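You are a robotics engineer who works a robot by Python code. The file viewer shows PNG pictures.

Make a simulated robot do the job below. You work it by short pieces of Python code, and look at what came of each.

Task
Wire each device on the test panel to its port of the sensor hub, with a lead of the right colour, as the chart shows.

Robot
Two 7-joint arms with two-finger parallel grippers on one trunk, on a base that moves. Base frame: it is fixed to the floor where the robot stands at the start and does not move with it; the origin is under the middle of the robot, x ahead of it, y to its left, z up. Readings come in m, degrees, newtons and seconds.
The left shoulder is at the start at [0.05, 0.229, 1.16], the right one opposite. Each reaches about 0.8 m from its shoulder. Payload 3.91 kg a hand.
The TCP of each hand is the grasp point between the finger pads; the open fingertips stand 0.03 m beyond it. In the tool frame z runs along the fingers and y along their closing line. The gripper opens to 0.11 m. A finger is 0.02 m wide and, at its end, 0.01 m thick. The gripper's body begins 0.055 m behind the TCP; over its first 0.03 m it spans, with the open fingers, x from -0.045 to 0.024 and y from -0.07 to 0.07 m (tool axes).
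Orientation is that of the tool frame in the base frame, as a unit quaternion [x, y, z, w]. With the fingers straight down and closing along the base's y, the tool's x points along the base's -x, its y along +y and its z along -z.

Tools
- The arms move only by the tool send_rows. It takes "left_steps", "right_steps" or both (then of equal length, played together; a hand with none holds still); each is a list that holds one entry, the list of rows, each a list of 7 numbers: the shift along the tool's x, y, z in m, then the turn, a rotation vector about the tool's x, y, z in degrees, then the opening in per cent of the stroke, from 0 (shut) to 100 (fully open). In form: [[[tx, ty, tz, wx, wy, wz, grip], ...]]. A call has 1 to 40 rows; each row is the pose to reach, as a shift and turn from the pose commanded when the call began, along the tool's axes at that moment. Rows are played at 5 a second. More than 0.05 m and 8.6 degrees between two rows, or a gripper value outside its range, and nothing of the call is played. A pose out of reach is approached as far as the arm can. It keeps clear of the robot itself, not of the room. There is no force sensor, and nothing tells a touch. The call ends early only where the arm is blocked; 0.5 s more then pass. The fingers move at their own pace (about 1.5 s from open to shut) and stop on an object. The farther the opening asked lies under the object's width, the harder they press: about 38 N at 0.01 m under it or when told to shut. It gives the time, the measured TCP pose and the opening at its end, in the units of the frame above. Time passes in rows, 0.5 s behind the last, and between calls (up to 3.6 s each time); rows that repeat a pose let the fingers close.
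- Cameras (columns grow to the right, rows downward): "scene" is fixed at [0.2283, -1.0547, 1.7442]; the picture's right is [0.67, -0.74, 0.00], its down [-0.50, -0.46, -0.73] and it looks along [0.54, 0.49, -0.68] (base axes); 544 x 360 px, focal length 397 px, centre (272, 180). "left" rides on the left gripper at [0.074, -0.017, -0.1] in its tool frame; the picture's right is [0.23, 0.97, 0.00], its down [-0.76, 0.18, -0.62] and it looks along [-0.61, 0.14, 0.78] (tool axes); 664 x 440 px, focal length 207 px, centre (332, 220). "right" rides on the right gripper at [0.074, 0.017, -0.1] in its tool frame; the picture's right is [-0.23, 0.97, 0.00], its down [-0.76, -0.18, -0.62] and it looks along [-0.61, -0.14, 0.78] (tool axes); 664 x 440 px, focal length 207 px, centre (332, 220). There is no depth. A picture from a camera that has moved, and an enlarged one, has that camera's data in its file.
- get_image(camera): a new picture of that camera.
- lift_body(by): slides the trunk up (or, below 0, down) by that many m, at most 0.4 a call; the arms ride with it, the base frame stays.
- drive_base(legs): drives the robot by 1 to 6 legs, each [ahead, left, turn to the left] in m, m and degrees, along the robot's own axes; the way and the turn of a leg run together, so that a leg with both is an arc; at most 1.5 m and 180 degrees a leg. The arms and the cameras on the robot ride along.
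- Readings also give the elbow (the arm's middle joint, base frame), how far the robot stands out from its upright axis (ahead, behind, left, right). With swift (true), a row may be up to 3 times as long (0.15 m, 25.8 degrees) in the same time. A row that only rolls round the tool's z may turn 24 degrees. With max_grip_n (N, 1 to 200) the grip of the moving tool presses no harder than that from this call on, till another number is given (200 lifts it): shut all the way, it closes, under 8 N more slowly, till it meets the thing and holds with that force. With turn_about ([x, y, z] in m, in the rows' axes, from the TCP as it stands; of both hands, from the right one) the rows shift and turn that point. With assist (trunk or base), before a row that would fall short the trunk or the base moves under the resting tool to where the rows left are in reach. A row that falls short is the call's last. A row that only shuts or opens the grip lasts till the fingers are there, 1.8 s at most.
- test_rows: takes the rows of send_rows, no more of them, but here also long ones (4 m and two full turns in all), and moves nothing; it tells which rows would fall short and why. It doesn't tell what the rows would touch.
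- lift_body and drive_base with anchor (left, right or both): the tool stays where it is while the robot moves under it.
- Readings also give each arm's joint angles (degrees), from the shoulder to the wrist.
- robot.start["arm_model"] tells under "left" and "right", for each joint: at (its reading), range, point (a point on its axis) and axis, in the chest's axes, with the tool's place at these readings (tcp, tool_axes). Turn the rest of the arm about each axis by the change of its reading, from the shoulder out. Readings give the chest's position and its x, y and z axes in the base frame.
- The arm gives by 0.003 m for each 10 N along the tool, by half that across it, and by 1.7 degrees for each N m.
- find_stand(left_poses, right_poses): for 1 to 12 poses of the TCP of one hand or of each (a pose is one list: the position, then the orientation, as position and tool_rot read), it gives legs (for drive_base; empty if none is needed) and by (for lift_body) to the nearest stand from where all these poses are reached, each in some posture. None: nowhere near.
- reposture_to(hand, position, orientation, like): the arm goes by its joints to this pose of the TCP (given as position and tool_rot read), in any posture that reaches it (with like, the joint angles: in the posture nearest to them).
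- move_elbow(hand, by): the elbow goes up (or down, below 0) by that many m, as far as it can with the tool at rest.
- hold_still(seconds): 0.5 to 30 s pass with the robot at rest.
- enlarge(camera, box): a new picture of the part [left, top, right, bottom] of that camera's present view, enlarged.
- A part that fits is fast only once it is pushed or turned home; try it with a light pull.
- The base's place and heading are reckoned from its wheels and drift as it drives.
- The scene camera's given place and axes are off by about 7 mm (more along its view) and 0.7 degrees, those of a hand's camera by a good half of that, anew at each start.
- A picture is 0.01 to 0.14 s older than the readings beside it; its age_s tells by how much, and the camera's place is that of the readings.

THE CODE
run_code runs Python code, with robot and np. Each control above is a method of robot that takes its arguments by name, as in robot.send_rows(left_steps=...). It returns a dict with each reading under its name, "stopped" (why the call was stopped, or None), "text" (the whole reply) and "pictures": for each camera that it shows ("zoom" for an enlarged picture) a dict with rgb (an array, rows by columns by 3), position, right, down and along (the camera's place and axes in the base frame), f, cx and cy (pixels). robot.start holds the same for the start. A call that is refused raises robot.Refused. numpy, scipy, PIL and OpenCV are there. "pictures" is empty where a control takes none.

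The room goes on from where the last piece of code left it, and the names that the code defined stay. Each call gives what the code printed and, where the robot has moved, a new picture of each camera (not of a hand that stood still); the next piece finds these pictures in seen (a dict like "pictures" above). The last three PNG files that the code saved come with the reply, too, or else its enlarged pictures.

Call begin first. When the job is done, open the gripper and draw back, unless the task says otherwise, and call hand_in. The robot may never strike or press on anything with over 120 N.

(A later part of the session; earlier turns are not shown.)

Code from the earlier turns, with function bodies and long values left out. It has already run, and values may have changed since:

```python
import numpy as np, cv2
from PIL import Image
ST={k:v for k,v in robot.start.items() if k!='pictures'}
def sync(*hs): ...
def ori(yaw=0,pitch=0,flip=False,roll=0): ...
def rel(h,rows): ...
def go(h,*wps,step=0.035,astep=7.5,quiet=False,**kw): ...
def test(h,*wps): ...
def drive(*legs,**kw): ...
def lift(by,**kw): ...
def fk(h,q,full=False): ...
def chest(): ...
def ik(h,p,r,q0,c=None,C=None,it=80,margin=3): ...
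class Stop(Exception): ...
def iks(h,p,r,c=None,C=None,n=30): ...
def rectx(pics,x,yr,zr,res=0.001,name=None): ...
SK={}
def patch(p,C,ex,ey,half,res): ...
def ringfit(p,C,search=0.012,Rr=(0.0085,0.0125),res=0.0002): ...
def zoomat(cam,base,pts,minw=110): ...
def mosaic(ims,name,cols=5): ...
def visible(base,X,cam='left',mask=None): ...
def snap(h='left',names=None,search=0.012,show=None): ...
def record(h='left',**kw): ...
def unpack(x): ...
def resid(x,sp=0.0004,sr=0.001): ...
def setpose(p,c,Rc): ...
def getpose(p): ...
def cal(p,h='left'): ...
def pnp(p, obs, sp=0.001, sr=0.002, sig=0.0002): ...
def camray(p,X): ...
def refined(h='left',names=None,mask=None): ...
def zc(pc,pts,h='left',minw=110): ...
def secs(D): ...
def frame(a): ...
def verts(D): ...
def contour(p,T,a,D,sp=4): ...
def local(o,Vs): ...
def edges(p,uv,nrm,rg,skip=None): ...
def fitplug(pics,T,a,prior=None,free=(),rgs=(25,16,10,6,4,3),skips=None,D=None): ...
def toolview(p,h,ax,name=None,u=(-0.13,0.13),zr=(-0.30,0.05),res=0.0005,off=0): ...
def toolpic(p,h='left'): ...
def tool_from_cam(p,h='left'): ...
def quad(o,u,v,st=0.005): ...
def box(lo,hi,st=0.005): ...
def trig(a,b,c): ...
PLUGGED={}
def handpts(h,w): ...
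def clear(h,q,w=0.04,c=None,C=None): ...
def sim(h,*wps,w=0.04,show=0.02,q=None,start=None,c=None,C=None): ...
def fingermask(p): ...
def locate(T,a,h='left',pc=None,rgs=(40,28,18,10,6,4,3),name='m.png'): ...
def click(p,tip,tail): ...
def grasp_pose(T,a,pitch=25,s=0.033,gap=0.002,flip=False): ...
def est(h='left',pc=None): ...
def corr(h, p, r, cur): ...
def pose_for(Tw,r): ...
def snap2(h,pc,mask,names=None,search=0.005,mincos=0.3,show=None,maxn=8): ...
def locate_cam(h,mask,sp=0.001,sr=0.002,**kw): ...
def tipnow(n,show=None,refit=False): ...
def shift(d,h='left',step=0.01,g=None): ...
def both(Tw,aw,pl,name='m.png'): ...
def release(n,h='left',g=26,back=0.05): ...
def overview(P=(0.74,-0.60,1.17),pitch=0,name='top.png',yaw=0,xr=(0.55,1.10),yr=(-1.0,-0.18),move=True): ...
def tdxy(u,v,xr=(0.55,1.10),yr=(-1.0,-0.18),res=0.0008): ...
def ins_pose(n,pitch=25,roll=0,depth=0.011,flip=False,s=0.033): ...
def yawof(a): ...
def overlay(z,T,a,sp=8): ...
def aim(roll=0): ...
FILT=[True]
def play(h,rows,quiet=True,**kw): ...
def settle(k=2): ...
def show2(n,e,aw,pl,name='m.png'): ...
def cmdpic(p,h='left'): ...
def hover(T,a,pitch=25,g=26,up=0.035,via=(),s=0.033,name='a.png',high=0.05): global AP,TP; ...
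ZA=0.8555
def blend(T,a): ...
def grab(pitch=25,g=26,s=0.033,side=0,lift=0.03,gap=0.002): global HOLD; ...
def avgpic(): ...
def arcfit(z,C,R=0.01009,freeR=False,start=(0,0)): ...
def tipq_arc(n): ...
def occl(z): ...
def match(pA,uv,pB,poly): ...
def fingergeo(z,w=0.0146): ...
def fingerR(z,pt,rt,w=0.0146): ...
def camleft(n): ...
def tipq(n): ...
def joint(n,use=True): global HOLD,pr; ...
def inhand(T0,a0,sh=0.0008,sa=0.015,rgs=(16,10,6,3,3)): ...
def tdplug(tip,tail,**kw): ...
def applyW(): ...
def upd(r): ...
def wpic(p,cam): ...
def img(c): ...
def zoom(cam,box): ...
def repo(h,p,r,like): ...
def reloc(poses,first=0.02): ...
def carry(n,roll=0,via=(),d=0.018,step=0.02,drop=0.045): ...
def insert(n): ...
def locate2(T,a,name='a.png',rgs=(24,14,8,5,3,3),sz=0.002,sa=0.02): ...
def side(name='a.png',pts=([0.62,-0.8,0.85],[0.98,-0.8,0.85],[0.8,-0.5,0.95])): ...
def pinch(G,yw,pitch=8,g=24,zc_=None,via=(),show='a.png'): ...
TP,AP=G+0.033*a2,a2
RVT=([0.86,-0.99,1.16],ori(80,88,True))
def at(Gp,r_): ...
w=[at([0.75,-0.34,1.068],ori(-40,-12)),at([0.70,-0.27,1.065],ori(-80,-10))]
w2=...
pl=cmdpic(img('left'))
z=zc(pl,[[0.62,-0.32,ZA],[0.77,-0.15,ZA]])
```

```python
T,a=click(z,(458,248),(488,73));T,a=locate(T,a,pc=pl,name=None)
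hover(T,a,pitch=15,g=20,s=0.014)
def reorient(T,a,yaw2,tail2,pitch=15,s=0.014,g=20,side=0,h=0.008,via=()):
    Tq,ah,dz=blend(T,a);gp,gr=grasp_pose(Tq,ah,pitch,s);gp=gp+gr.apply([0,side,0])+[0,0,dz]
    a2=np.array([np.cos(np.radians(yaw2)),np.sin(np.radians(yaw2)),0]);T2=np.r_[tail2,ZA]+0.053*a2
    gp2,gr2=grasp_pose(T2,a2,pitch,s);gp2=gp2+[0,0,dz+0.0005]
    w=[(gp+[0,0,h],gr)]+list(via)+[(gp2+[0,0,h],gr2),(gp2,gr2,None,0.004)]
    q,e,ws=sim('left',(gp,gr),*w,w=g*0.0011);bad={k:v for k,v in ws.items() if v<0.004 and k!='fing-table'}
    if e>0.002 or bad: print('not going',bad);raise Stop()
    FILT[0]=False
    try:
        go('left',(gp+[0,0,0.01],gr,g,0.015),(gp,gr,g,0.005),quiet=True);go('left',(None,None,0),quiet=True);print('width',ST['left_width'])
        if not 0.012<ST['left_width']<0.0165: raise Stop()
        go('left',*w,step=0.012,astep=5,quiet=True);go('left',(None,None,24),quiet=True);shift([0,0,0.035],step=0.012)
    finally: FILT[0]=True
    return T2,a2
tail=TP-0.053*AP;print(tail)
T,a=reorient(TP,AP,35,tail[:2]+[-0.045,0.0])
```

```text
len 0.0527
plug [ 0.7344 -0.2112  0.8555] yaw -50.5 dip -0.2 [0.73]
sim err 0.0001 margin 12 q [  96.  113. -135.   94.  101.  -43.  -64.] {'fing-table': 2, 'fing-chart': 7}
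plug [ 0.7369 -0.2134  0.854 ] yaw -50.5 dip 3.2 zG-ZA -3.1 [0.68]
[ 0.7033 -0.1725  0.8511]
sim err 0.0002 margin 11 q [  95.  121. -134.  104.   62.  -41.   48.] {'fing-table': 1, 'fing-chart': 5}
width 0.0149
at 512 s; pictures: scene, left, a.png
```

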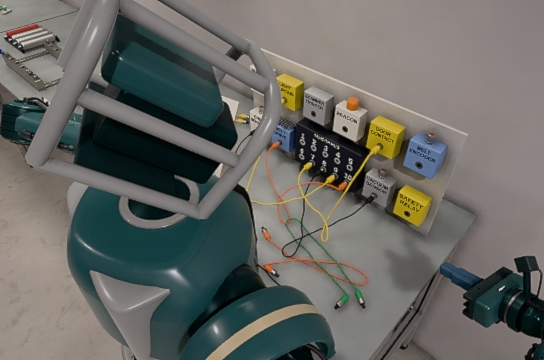

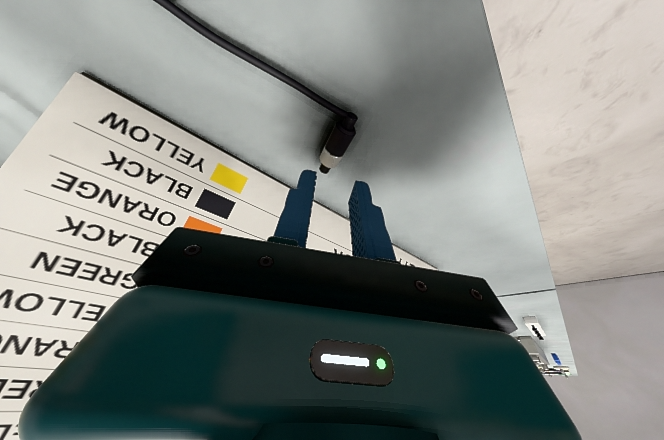

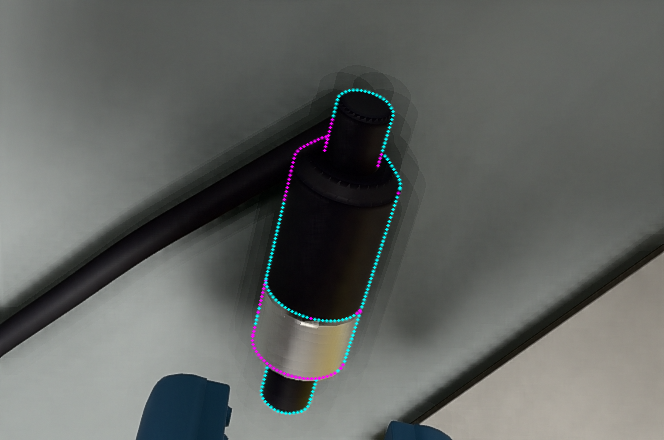

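```python
T,a=locate2(T,a,name='a.png')
hover(T,a,pitch=22,g=26,high=0.0);grab(pitch=22,g=26)
carry('2',via=[([0.69,-0.25,0.99],ori(25,15)),([0.75,-0.42,1.03],ori(5,15)),([0.90,-0.49,1.08],aim())],drop=0.04)
go('right',([0.86,-0.95,1.06],ori(80,84,True)),quiet=True)
joint('2')
```

```text
plug [ 0.7044 -0.1494  0.8554] yaw 23.6 dip 0.3 zG-ZA -0.2 [0.8]
sim err 0.0001 margin 9 q [  96.  130. -138.  108.   52.  -33.   39.] {'fing-table': 2}
plug [ 0.7051 -0.1491  0.8556] yaw 23.1 dip 1.0 zG-ZA -0.4 [0.63]
dz -0.2 meas-cmd mm [ 0.7 -1.4  0.2]
width 0.0145
inhand [-30.37   0.56  40.5 ] shift along/up mm -0.11 -0.33 pitch 22.1 [0.35]
sim err 0.0002 margin 2 q [  88.   59. -105.   91.   70.  -60.   54.] {'fing-panel': 12, 'body-panel': 12}
  tip [-17.95  -0.3   -0.83] [-0.2  0.2] lag [-0.1 -0.2 -0.8] 3,4,5,photo,arc0.09 0.39
right pnp ['enc', 'safety', '5', '4', '3', 'scan'] [-3.8 -0.4  1.5] [-0.07  0.06 -0.  ] 0.41
joint [-18.44  -0.32  -0.46] [ 0.  -0.1] [0.42, 0.37]
at 528 s; pictures: scene, right, left, a.png, b.png, j.png
```

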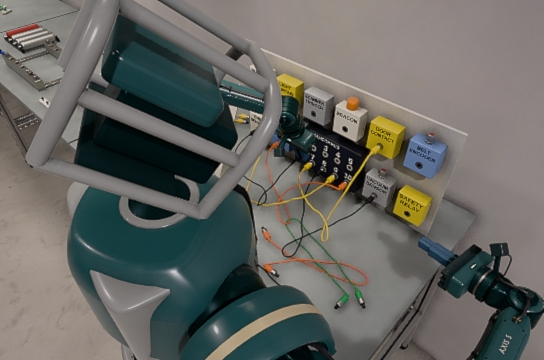

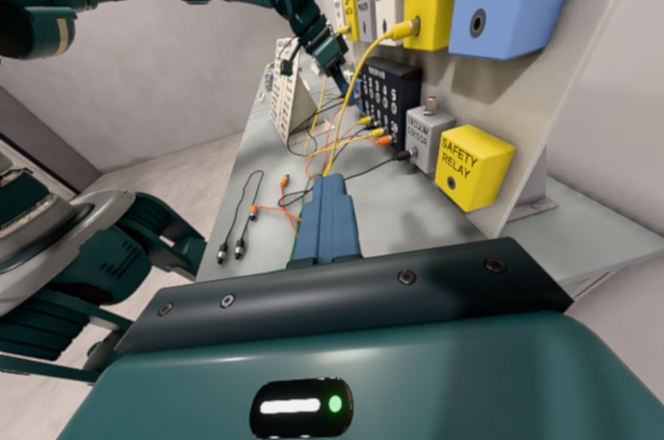

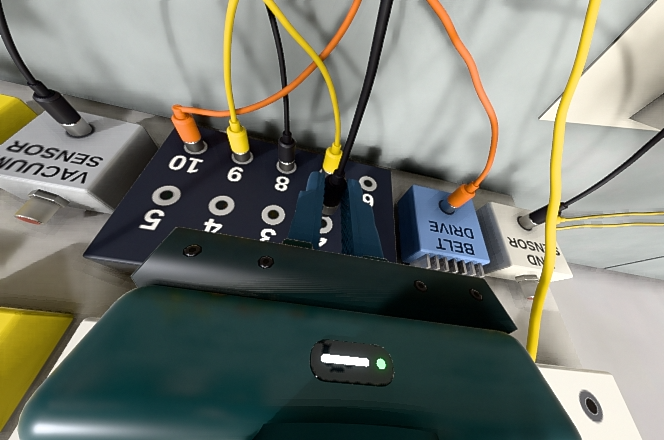

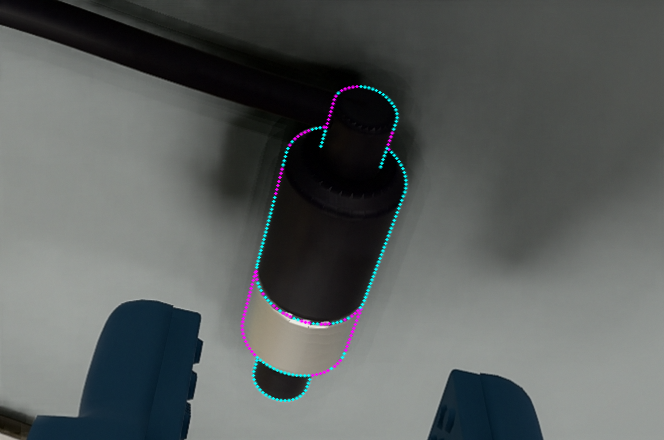

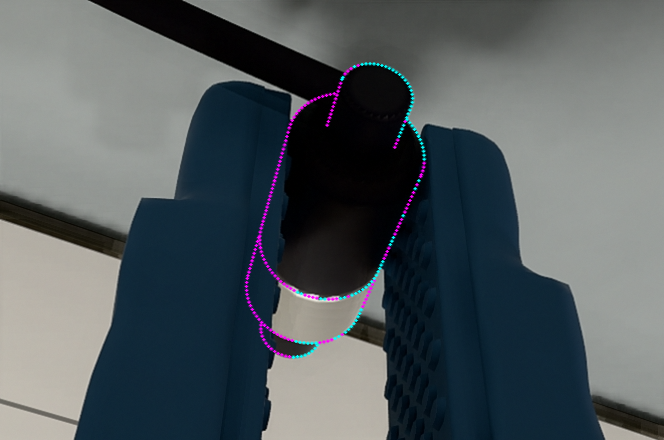

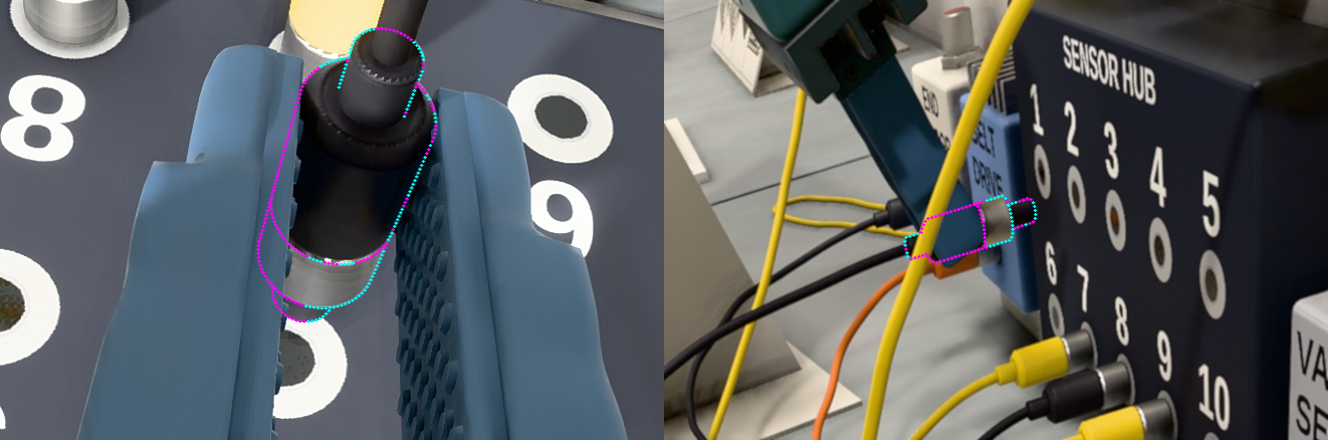

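```python
PLUGGED['2']=True
for pitch,roll in((25,0),(25,-8),(28,-12)):
    p,r=ins_pose('6',pitch,roll);sim('left',(p+[-0.025,0,0],r),(p,r),w=0.028,show=0.02,start=(p+[-0.025,0,0.001],r))
for n in ('1','5'):
  for roll in (0,8,-8):
    p,r=ins_pose(n,25,roll);print(n,roll,end=' ');sim('left',(p+[-0.025,0,0],r),(p,r),w=0.028,show=0.02,start=(p+[-0.025,0,0.001],r))
del PLUGGED['2']
insert('2');release('2',g=24)
go('left',([0.88,-0.53,1.14],ori(0,15),100),quiet=True)
go('right',([0.80,-1.02,1.10],ori(75,70,True)),quiet=True)
ov=overview(P=(0.76,-0.62,1.17),yaw=-10,pitch=-5)
```

```text
sim err 0.0002 margin 40 q [  80.   62. -106.   87.   64.  -47.   54.] {'fing-plug2': 7, 'fing-panel': 12, 'fing-plug7': 12, 'body-plug2': 14, 'body-panel': 18}
sim err 0.0001 margin 42 q [  78.   65. -105.   86.   73.  -40.   48.] {'fing-plug7': 12, 'fing-panel': 12, 'fing-plug2': 15, 'body-panel': 18, 'body-plug2': 20}
sim err 0.0002 margin 42 q [  77.   67. -105.   87.   72.  -34.   49.] {'fing-plug7': 11, 'fing-panel': 12, 'fing-plug2': 19}
1 0 sim err 0.0001 margin 43 q [  86.   65. -104.   92.   68.  -55.   51.] {'fing-panel': 12, 'fing-plug2': 12, 'body-pluglight': 12, 'body-panel': 18}
1 8 sim err 0.0000 margin 41 q [  87.   62. -106.   92.   62.  -62.   55.] {'fing-plug2': 12, 'fing-panel': 12, 'body-panel': 18}
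1 -8 sim err 0.0001 margin 44 q [  85.   68. -102.   91.   76.  -49.   46.] {'body-pluglight': 1, 'fing-plug2': 12, 'fing-panel': 12, 'body-panel': 18}
5 0 sim err 0.0000 margin 44 q [  86.   41. -103.   87.   63.  -64.   71.] {'fing-panel': 12, 'body-plugdoor': 13, 'body-panel': 18}
5 8 sim err 0.0001 margin 42 q [  87.   36. -104.   85.   61.  -71.   71.] {'body-plugdoor': 2, 'fing-panel': 12, 'body-panel': 18}
5 -8 sim err 0.0001 margin 45 q [  84.   45. -101.   89.   65.  -57.   71.] {'fing-panel': 12, 'body-panel': 18}
  tip [-18.43  -0.33  -0.46] [ 0.  -0.1] lag [-0.1 -0.2 -0.8] 3,4,5,photo,arc0.10 0.4
  tip [-4.42 -0.44 -1.07] [-0.  -0.2] lag [-0.5 -0.6 -1.7] 3,4,5,6,photo,arc0.12 0.55
  tip [-4.41 -0.39  0.01] [ 0.  -0.2] lag [-0.5 -0.9 -1.2] 3,4,5,6,photo,arc0.10 0.47
  tip [ 3.19 -0.01 -0.14] [-0.  -0.6] lag [-2.1 -0.6 -1. ] 3,4,5,6,photo,arc0.09 0.46
  tip [11.08 -0.   -0.21] [ 0.  -1.1] lag [-7.5 -0.7 -0.8] 3,4,5,6,arc0.02 0.23
  tip [11.1  -0.01 -0.13] [ 0.  -0.1] lag [ 1.3 -0.7 -1.4] 3,4,5,6,photo,arc0.06 0.35
2 seated, depth 11.08, under pull 11.10
at 541 s; pictures: scene, right, left, m.png, top.png
```

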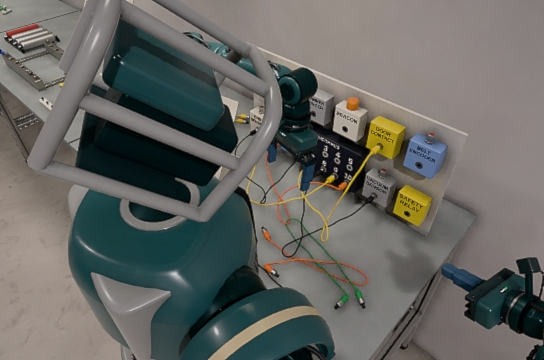

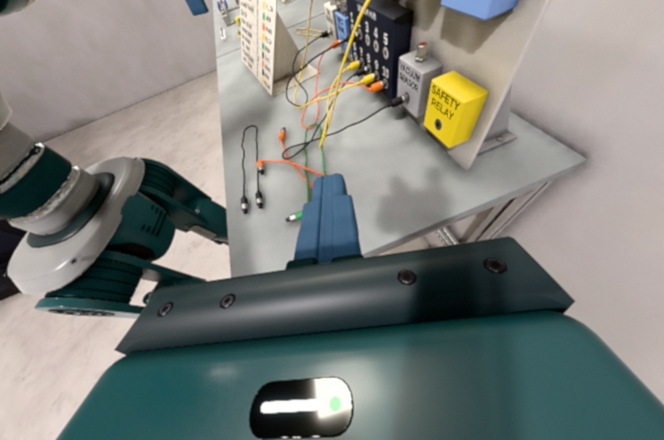

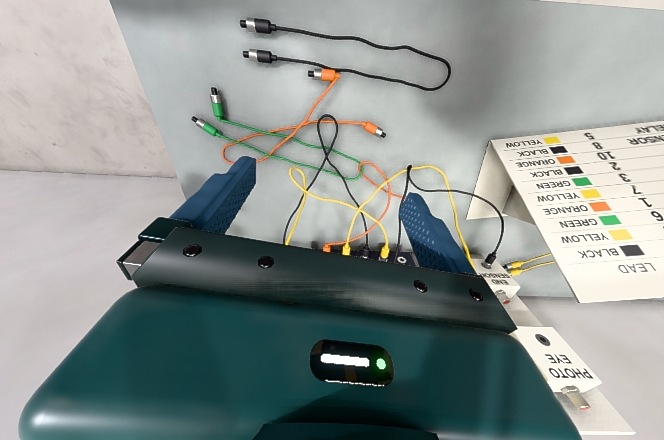

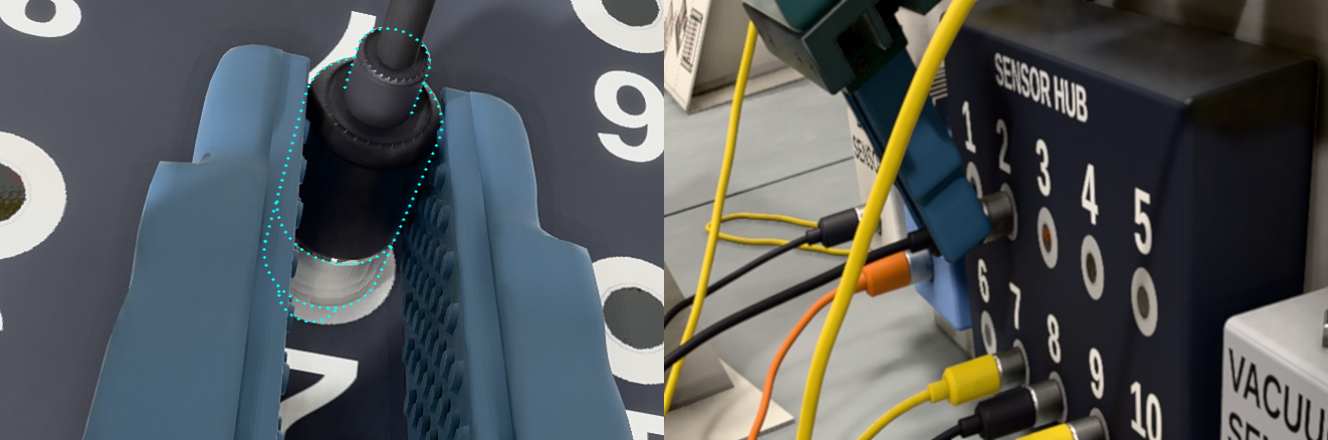

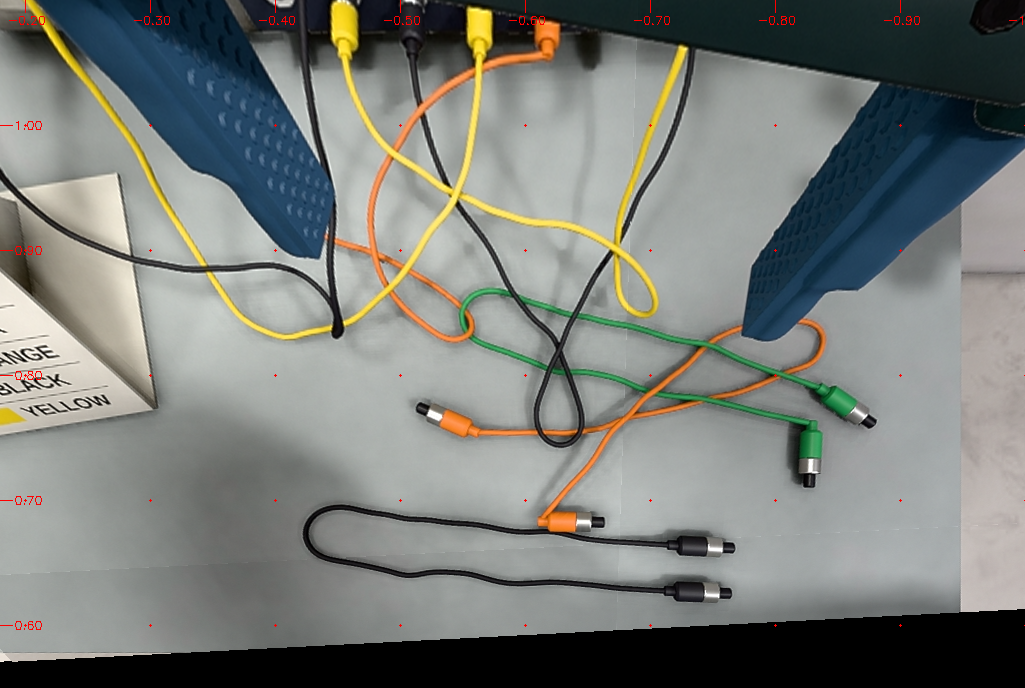

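```python
T,a=tdplug((731,593),(666,592));T,a=locate(T,a,name=None)
via=[([0.70,-0.68,1.05],ori(-70,15),24)]
gp,gr=grasp_pose(T,a,22);print(test('left',*via,(gp+[0,0,0.08],gr),(gp,gr)))
hover(T,a,pitch=22,g=24,via=via);grab(pitch=22,g=24,side=-0.001)
```

```text
len 0.0515
plug [ 0.6262 -0.763   0.8554] yaw -92.3 dip -0.1 [0.74]
every row is in reach
sim err 0.0000 margin 4 q [  65.   35. -117.  126.   34.  -53.   32.] {'fing-table': 2}
plug [ 0.6283 -0.7653  0.8563] yaw -92.2 dip -0.2 zG-ZA 0.9 [0.78]
dz 0.4 meas-cmd mm [ 0.1 -0.6 -0.2]
width 0.0147
inhand [-30.06   0.63  39.81] shift along/up mm -0.65 0.19 pitch 21.6 [0.51]
at 548 s; pictures: scene, left, a.png, b.png
```

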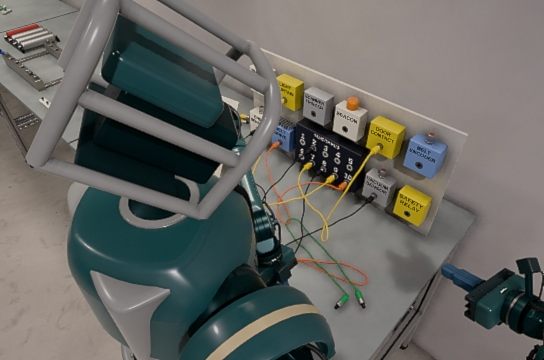

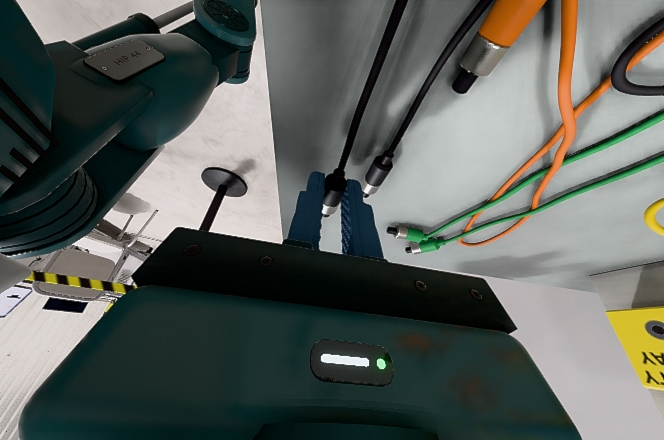

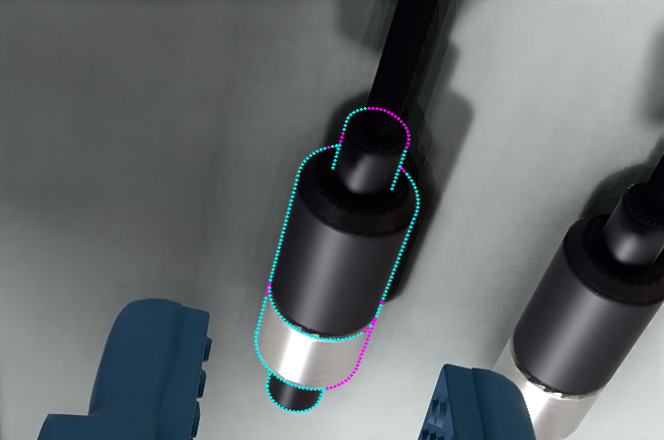

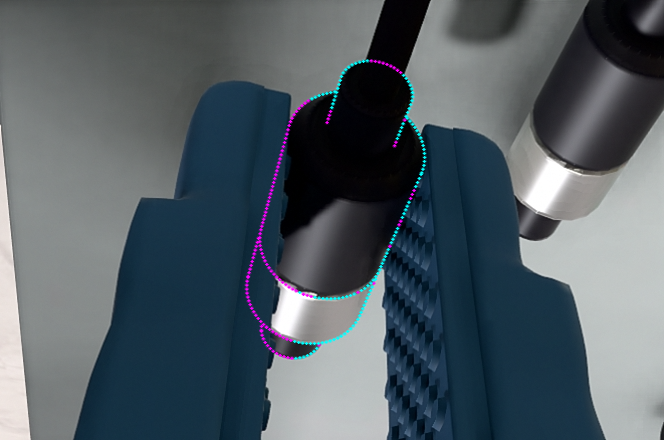

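```python
carry('4',via=[([0.68,-0.69,0.98],ori(-75,18)),([0.79,-0.58,1.07],ori(-25,20)),([0.91,-0.57,1.08],aim())],drop=0.035)
go('right',([0.86,-0.95,1.06],ori(80,84,True)),quiet=True)
joint('4')
```

```text
sim err 0.0001 margin 4 q [ 82.  46. -97.  87.  66. -66.  62.] {'fing-panel': 11, 'body-panel': 11}
  tip [-17.76   0.21  -1.18] [-0.1  0.1] lag [-0.   0.1 -0.8] 5,1,6,safety,arc0.06 0.29
right pnp ['enc', 'beacon', 'safety', '5', '4', 'scan'] [-2.4  0.8  0.9] [-0.    0.01  0.  ] 0.48
joint [-18.33   0.12  -0.81] [-0.1 -0.3] [0.44, 0.32]
at 556 s; pictures: scene, right, left, j.png
```

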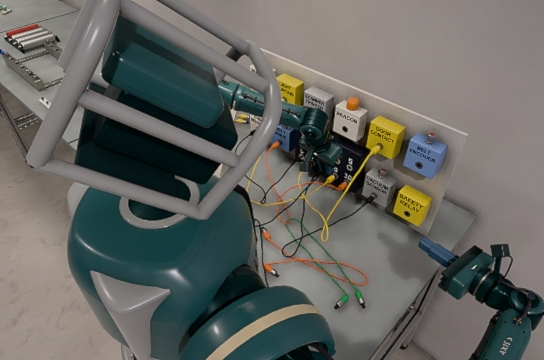

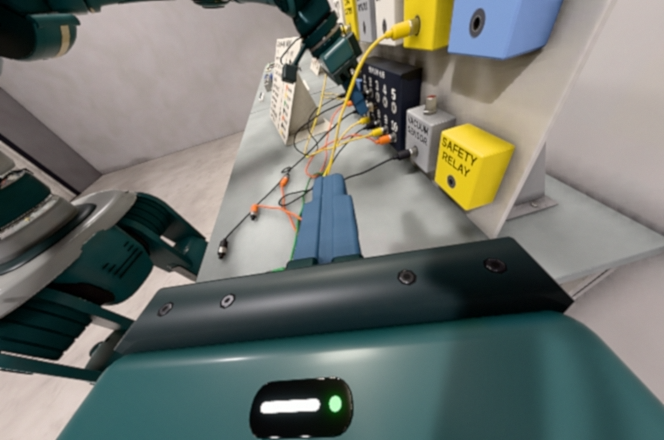

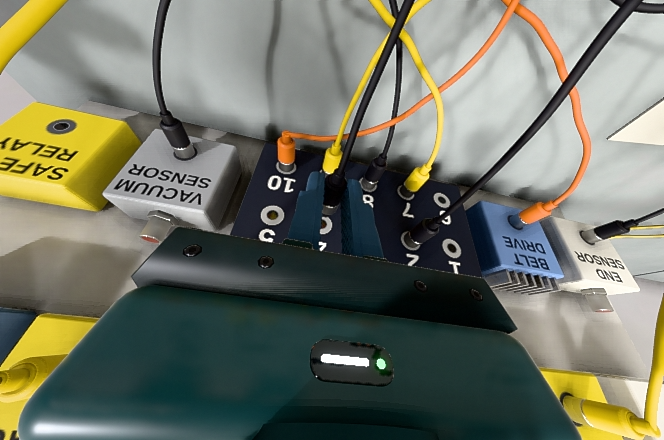

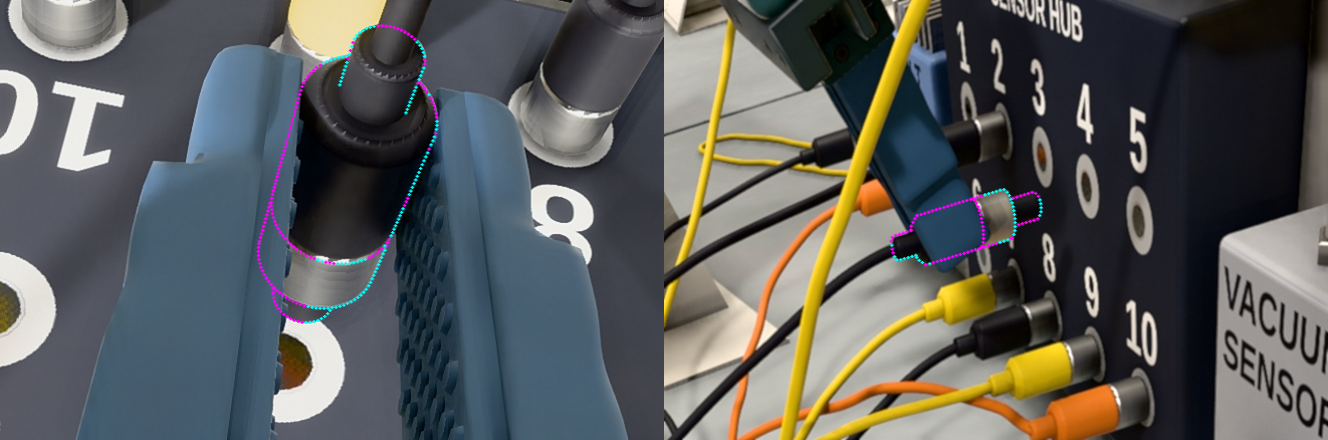

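```python
insert('4');release('4',g=24)
go('left',([0.88,-0.56,1.14],ori(0,15),100),quiet=True)
go('right',([0.80,-1.02,1.10],ori(75,70,True)),quiet=True)
ov=overview(P=(0.76,-0.64,1.17),yaw=-10,pitch=-7)
```

```text
tip [-18.33   0.12  -0.81] [-0.1 -0.3] lag [-0.   0.1 -0.8] 5,1,6,safety,arc0.06 0.3
  tip [-4.31 -0.36  0.86] [-0.1 -0.3] lag [-0.2 -0.2  0.3] 5,1,6,safety,arc0.01 0.13
  tip [-4.31 -0.25  0.8 ] [-0.1 -0.3] lag [-0.2 -0.3  0.7] 5,1,6,safety,arc0.03 0.23
  tip [-4.31 -0.25 -0.33] [-0.1 -0.3] lag [-0.2 -0.4  0. ] 5,1,6,safety,arc0.03 0.18
  tip [ 3.3  -0.02  0.02] [ 0.1 -0.2] lag [-1.9 -0.4  0.1] 5,1,6,safety,arc0.03 0.24
  tip [10.93 -0.03 -0.06] [ 0.3 -0.8] lag [-7.5 -0.6  0.5] 5,1,6,safety,arc0.04 0.24
  tip [10.9  -0.03  0.06] [0.2 0.2] lag [ 1.5 -0.5 -0.1] 5,1,6,safety,arc0.04 0.22
4 seated, depth 10.93, under pull 10.90
at 570 s; pictures: scene, right, left, m.png, top.png
```

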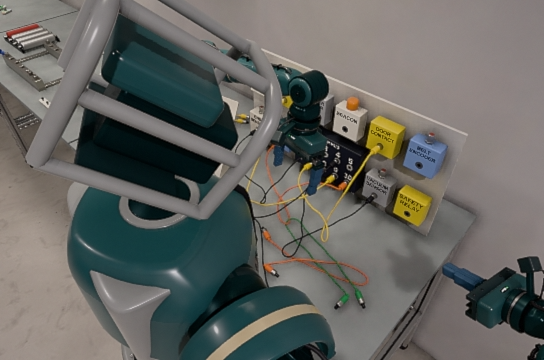

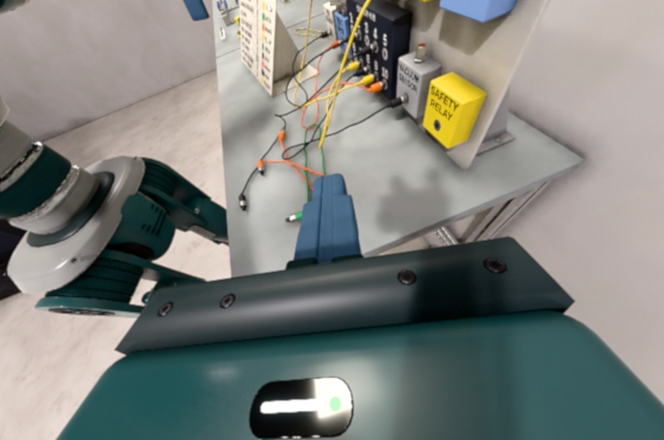

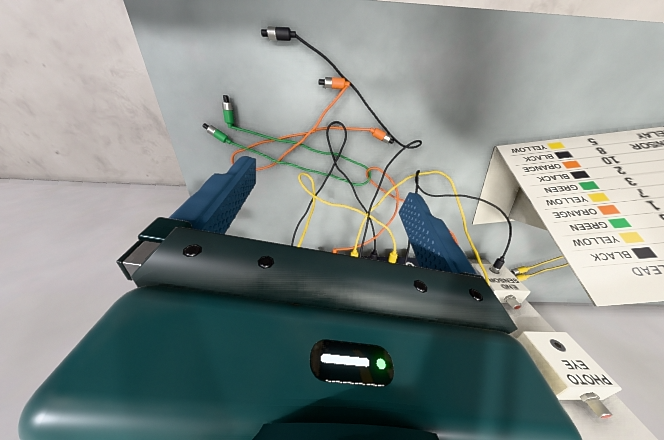

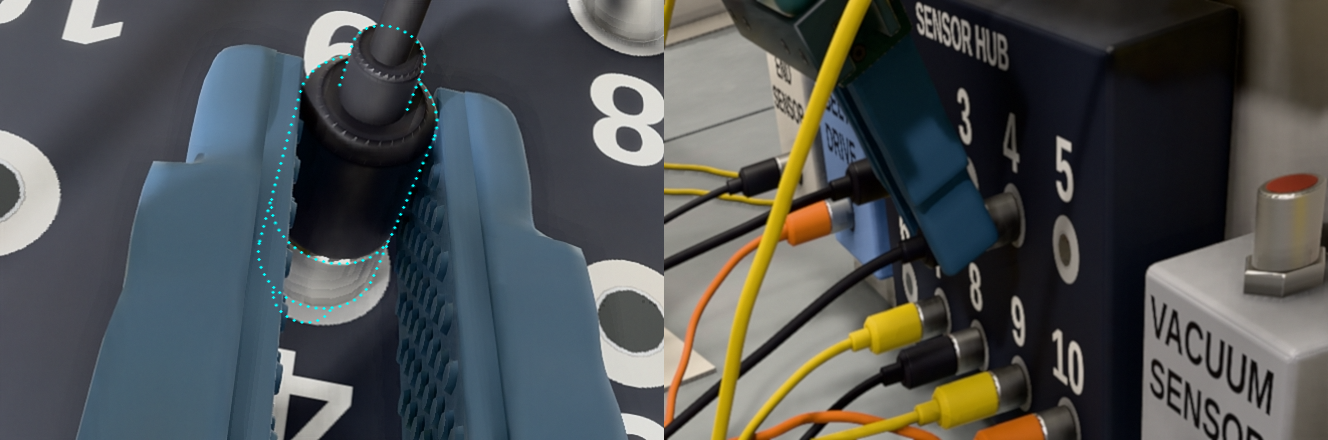

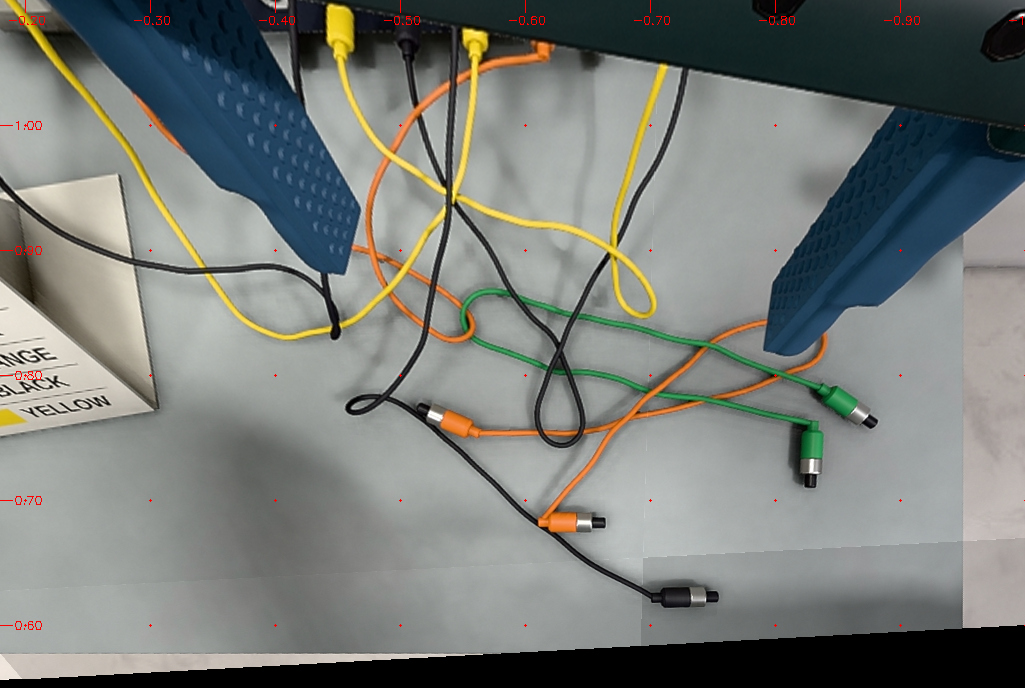

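```python
T,a=tdplug((718,596),(653,598));T,a=locate(T,a,name=None)
via=[([0.70,-0.68,1.05],ori(-70,15),26)]
hover(T,a,pitch=22,g=26,via=via);grab(pitch=22,g=26,lift=0.02)
tipw=lambda P,r=None:pose_for(P,r if r is not None else aim())
via=[([0.63,-0.60,0.93],ori(-80,15)),([0.68,-0.48,1.0],ori(-50,10)),([0.80,-0.45,1.12],ori(-10,20)),tipw([0.97,-0.42,1.145]),tipw([0.985,-0.32,1.145]),tipw([1.012,-0.275,1.135])]
print(test('left',*via))
carry('photo',via=via,drop=0.012)
go('right',RVT,quiet=True)
joint('photo')
```

```text
len 0.0515
plug [ 0.6237 -0.753   0.8554] yaw -89.0 dip 0.1 [0.81]
sim err 0.0000 margin 3 q [  59.   38. -113.  128.   31.  -57.   32.] {'fing-table': 2}
plug [ 0.6253 -0.755   0.8557] yaw -89.1 dip -0.1 zG-ZA 0.2 [0.79]
dz 0.1 meas-cmd mm [-0.5 -0.3  1.4]
width 0.0146
inhand [-30.08   0.62  40.26] shift along/up mm -0.46 -0.22 pitch 21.5 [0.47]
left hand would fall short: row 3, 4, 5, 6, 7, 8 (row 3: joint 4 at its end (1 is at the shoulder); short by 0.07 m and 15.0 degrees; another posture of the arm reaches the last pose; with assist the robot looks for a place from which the rows are in reach)
sim err 0.0244 margin 1 q [ 105.   79. -105.   74.   89.  -70.   11.] {'fing-panel': 11, 'body-panel': 19}
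not going {}
Traceback (most recent call last):
  File "code110", line 8, in <module>
    carry('photo',via=via,drop=0.012)
    ~~~~~^^^^^^^^^^^^^^^^^^^^^^^^^^^^
  File "code77", line 7, in carry
    if e>0.002 or bad: print('not going',bad);raise Stop()
                                              ^^^^^^^^^^^^
Stop
at 577 s; pictures: scene, left, a.png, b.png
```

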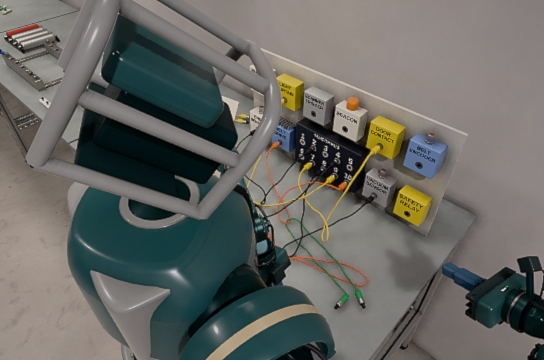

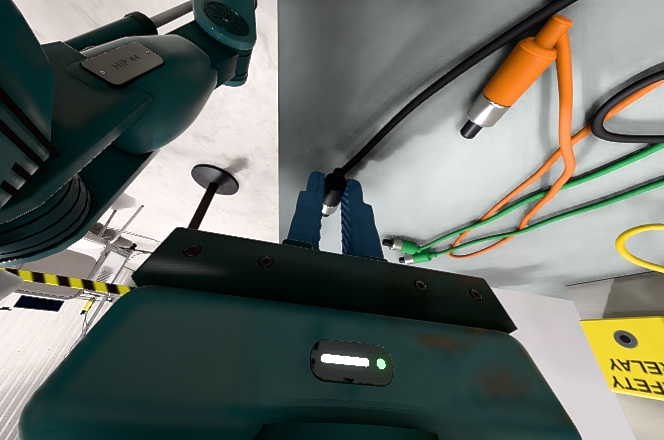

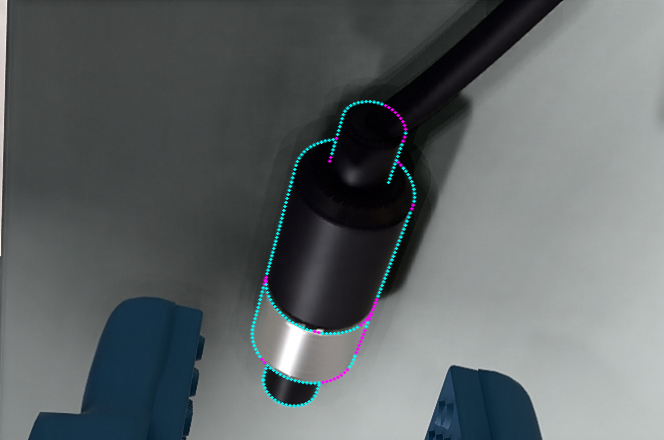

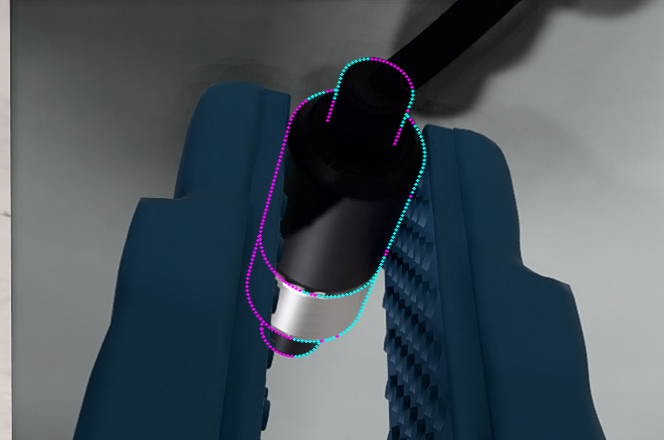

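```python
via=[([0.635,-0.70,0.93],ori(-85,5)),([0.72,-0.60,1.03],ori(-60,0)),([0.84,-0.48,1.12],ori(-10,15)),tipw([0.97,-0.42,1.145]),tipw([0.985,-0.32,1.145]),tipw([1.012,-0.275,1.135])]
t=test('left',*via);print(t)
assert 'every row' in t
carry('photo',via=via,drop=0.012)
go('right',RVT,quiet=True)
joint('photo')
```

```text
every row is in reach
sim err 0.0001 margin 8 q [ 91.  79. -88.  74.  85. -72.  10.] {'fing-panel': 11, 'body-panel': 19}
  tip [-20.14   0.09   1.45] [0.1 0.3] lag [-2.5  0.   0.8] scan,1,6,3,arc0.69 0.72
right pnp ['enc', 'beacon', 'safety'] [-4.  -0.3  0.4] [-0.01  0.01  0.04] 0.11
joint [-20.36   0.04   1.45] [-0.1  0.2] [0.43, 0.41]
at 588 s; pictures: scene, right, left, j.png
```

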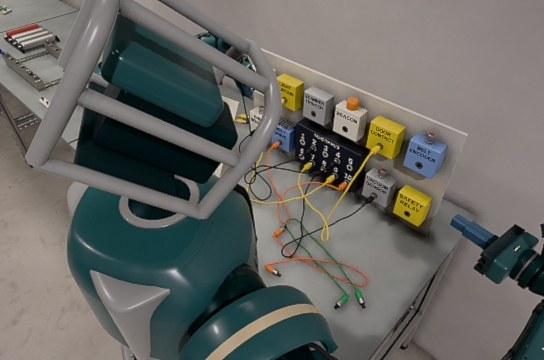

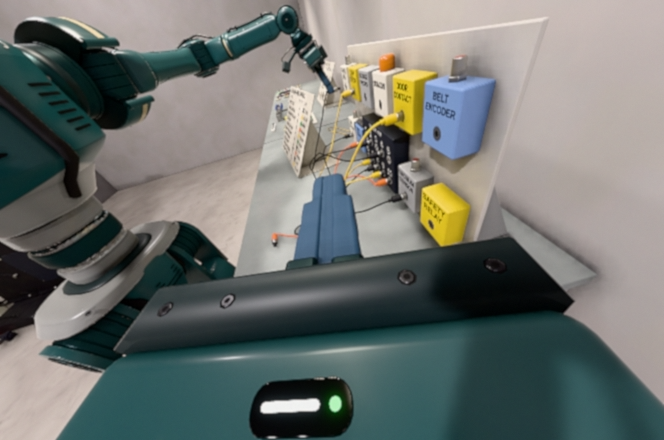

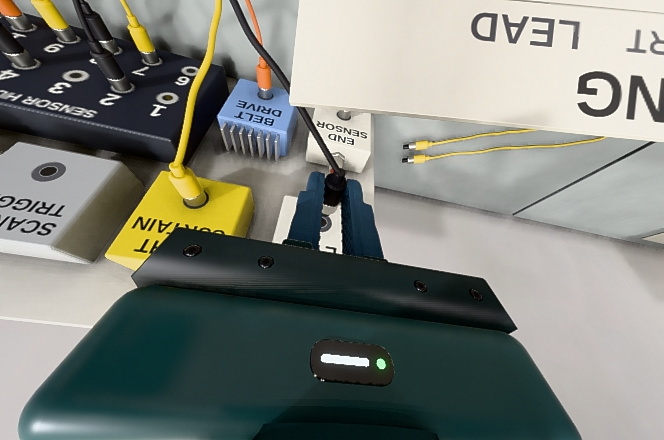

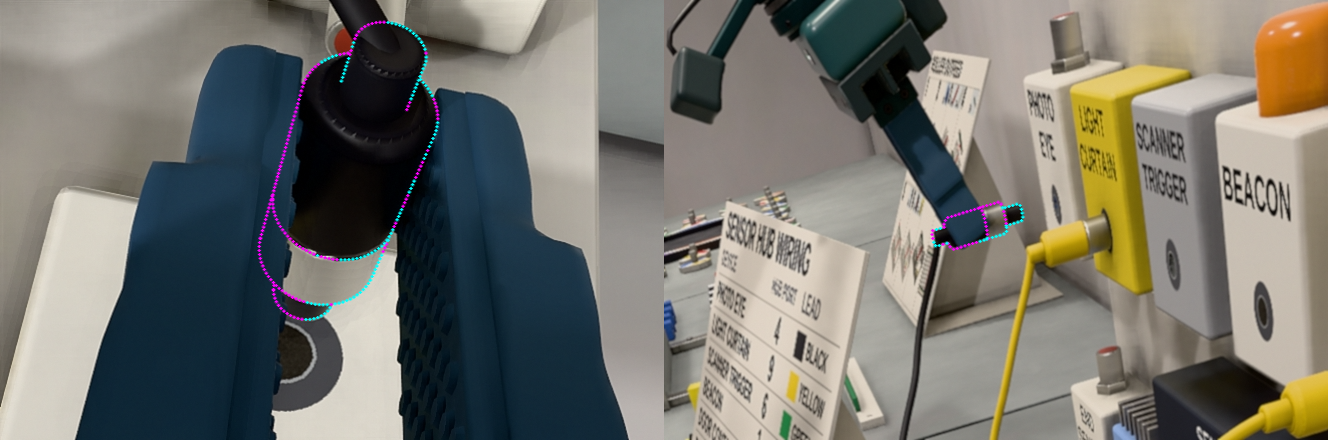

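```python
SK['photo']=np.array([1.0362,-0.2506,1.1034])
e,_,_,_=tipq('photo')
insert('photo');release('photo')
go('left',([0.93,-0.33,1.26],ori(0,20),100),([0.84,-0.52,1.22],ori(0,10)),quiet=True)
go('right',([0.80,-1.02,1.10],ori(75,70,True)),quiet=True)
ov=overview(P=(0.76,-0.64,1.17),yaw=-10,pitch=-5)
```

```text
tip [-19.84   0.13   1.2 ] [-0.1  0.1] lag [-2.  -0.6  0.7] scan,1,6,3,arc0.08 0.2
  tip [-19.85   0.13   1.21] [-0.1  0.1] lag [-2.  -0.6  0.7] scan,1,6,3,arc0.08 0.19
  tip [-3.61 -0.89  0.  ] [-0.1  0.1] lag [-1.7 -1.4  0.6] scan,1,3,arc0.12 0.15
  tip [-3.71 -0.77  0.08] [-0.1  0.1] lag [-1.8 -1.8  0.7] scan,1,3,arc0.16 0.22
  tip [-3.63  0.69 -0.08] [-0.1  0.1] lag [-1.7 -0.8  0.6] scan,1,3,arc0.11 0.22
  tip [-3.64  0.65 -0.05] [-0.1  0.1] lag [-1.7 -0.4  0.6] scan,1,3,arc0.12 0.23
  tip [ 3.28  0.11 -0.1 ] [-0.1 -0.4] lag [-3.2 -0.7  0.9] 1,3,arc0.36 0.13
  tip [14.72  0.67 -2.25] [-0.1 -0.9] lag [-5.  -0.2 -0.9] arc1.91 0.03
  tip [11.32  0.09 -0.13] [-0.  -0.4] lag [-3.2 -0.8  0.9] 1,3,arc0.14 0.18
gave way
Traceback (most recent call last):
  File "code112", line 4, in <module>
    insert('photo');release('photo')
    ~~~~~~^^^^^^^^^
  File "code78", line 26, in insert
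    if e[0]<home-0.0006: print('gave way');raise Stop()
                                           ^^^^^^^^^^^^
Stop
at 597 s; pictures: scene, left, m.png
```

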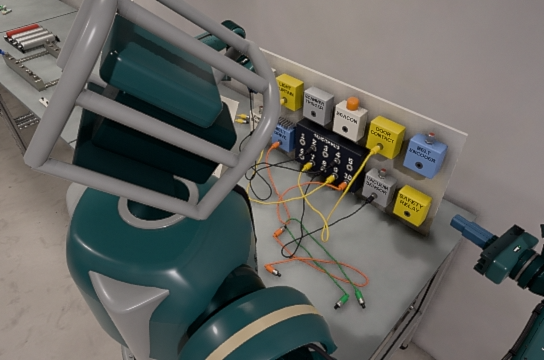

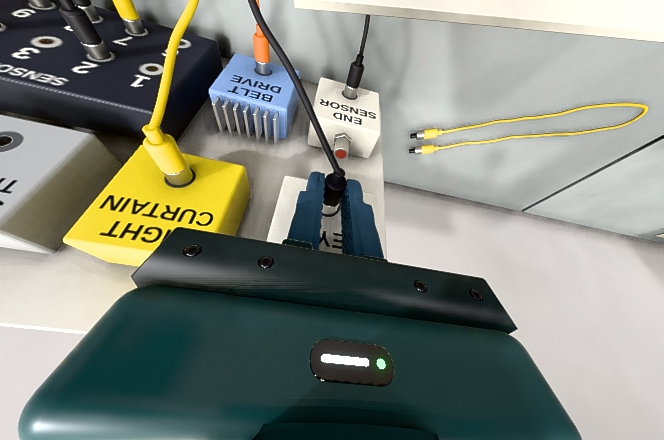

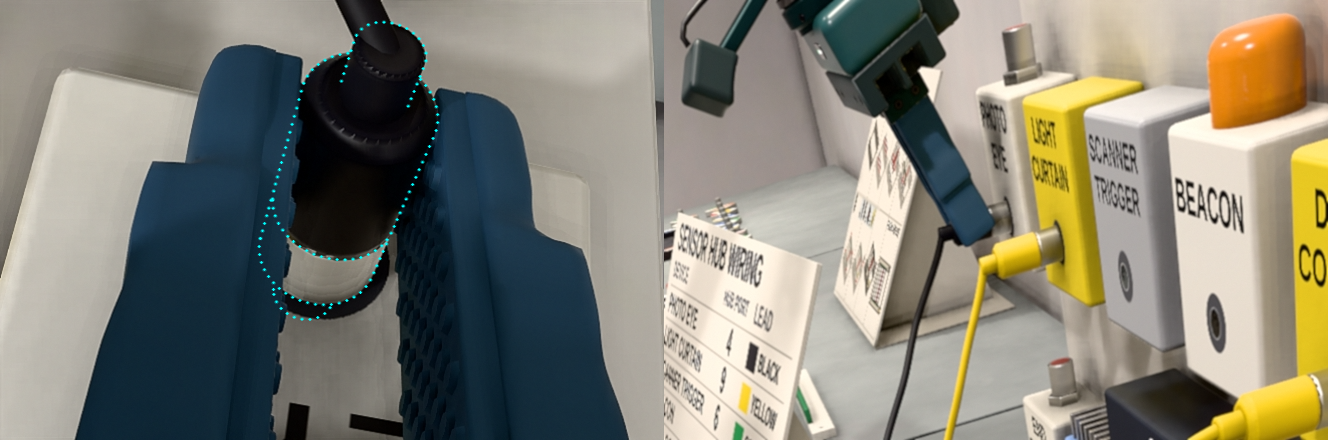

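```python
FILT[0]=False
shift([-0.0063,0,0],step=0.003);settle(1);e,aw,pl,lag=tipq('photo');show2('photo',e,aw,pl);shift([0.0025,0,0]);FILT[0]=True
assert e[0]>0.0103
release('photo')
go('left',([0.93,-0.33,1.26],ori(0,20),100),([0.84,-0.52,1.22],ori(0,10)),quiet=True)
go('right',([0.80,-1.02,1.10],ori(75,70,True)),quiet=True)
ov=overview(P=(0.76,-0.64,1.17),yaw=-10,pitch=-5)
```

```text
tip [11.42  0.1  -0.14] [0.  0.2] lag [ 0.5 -0.8  0.4] 1,3,arc0.13 0.08
at 606 s; pictures: scene, right, left, m.png, top.png
```

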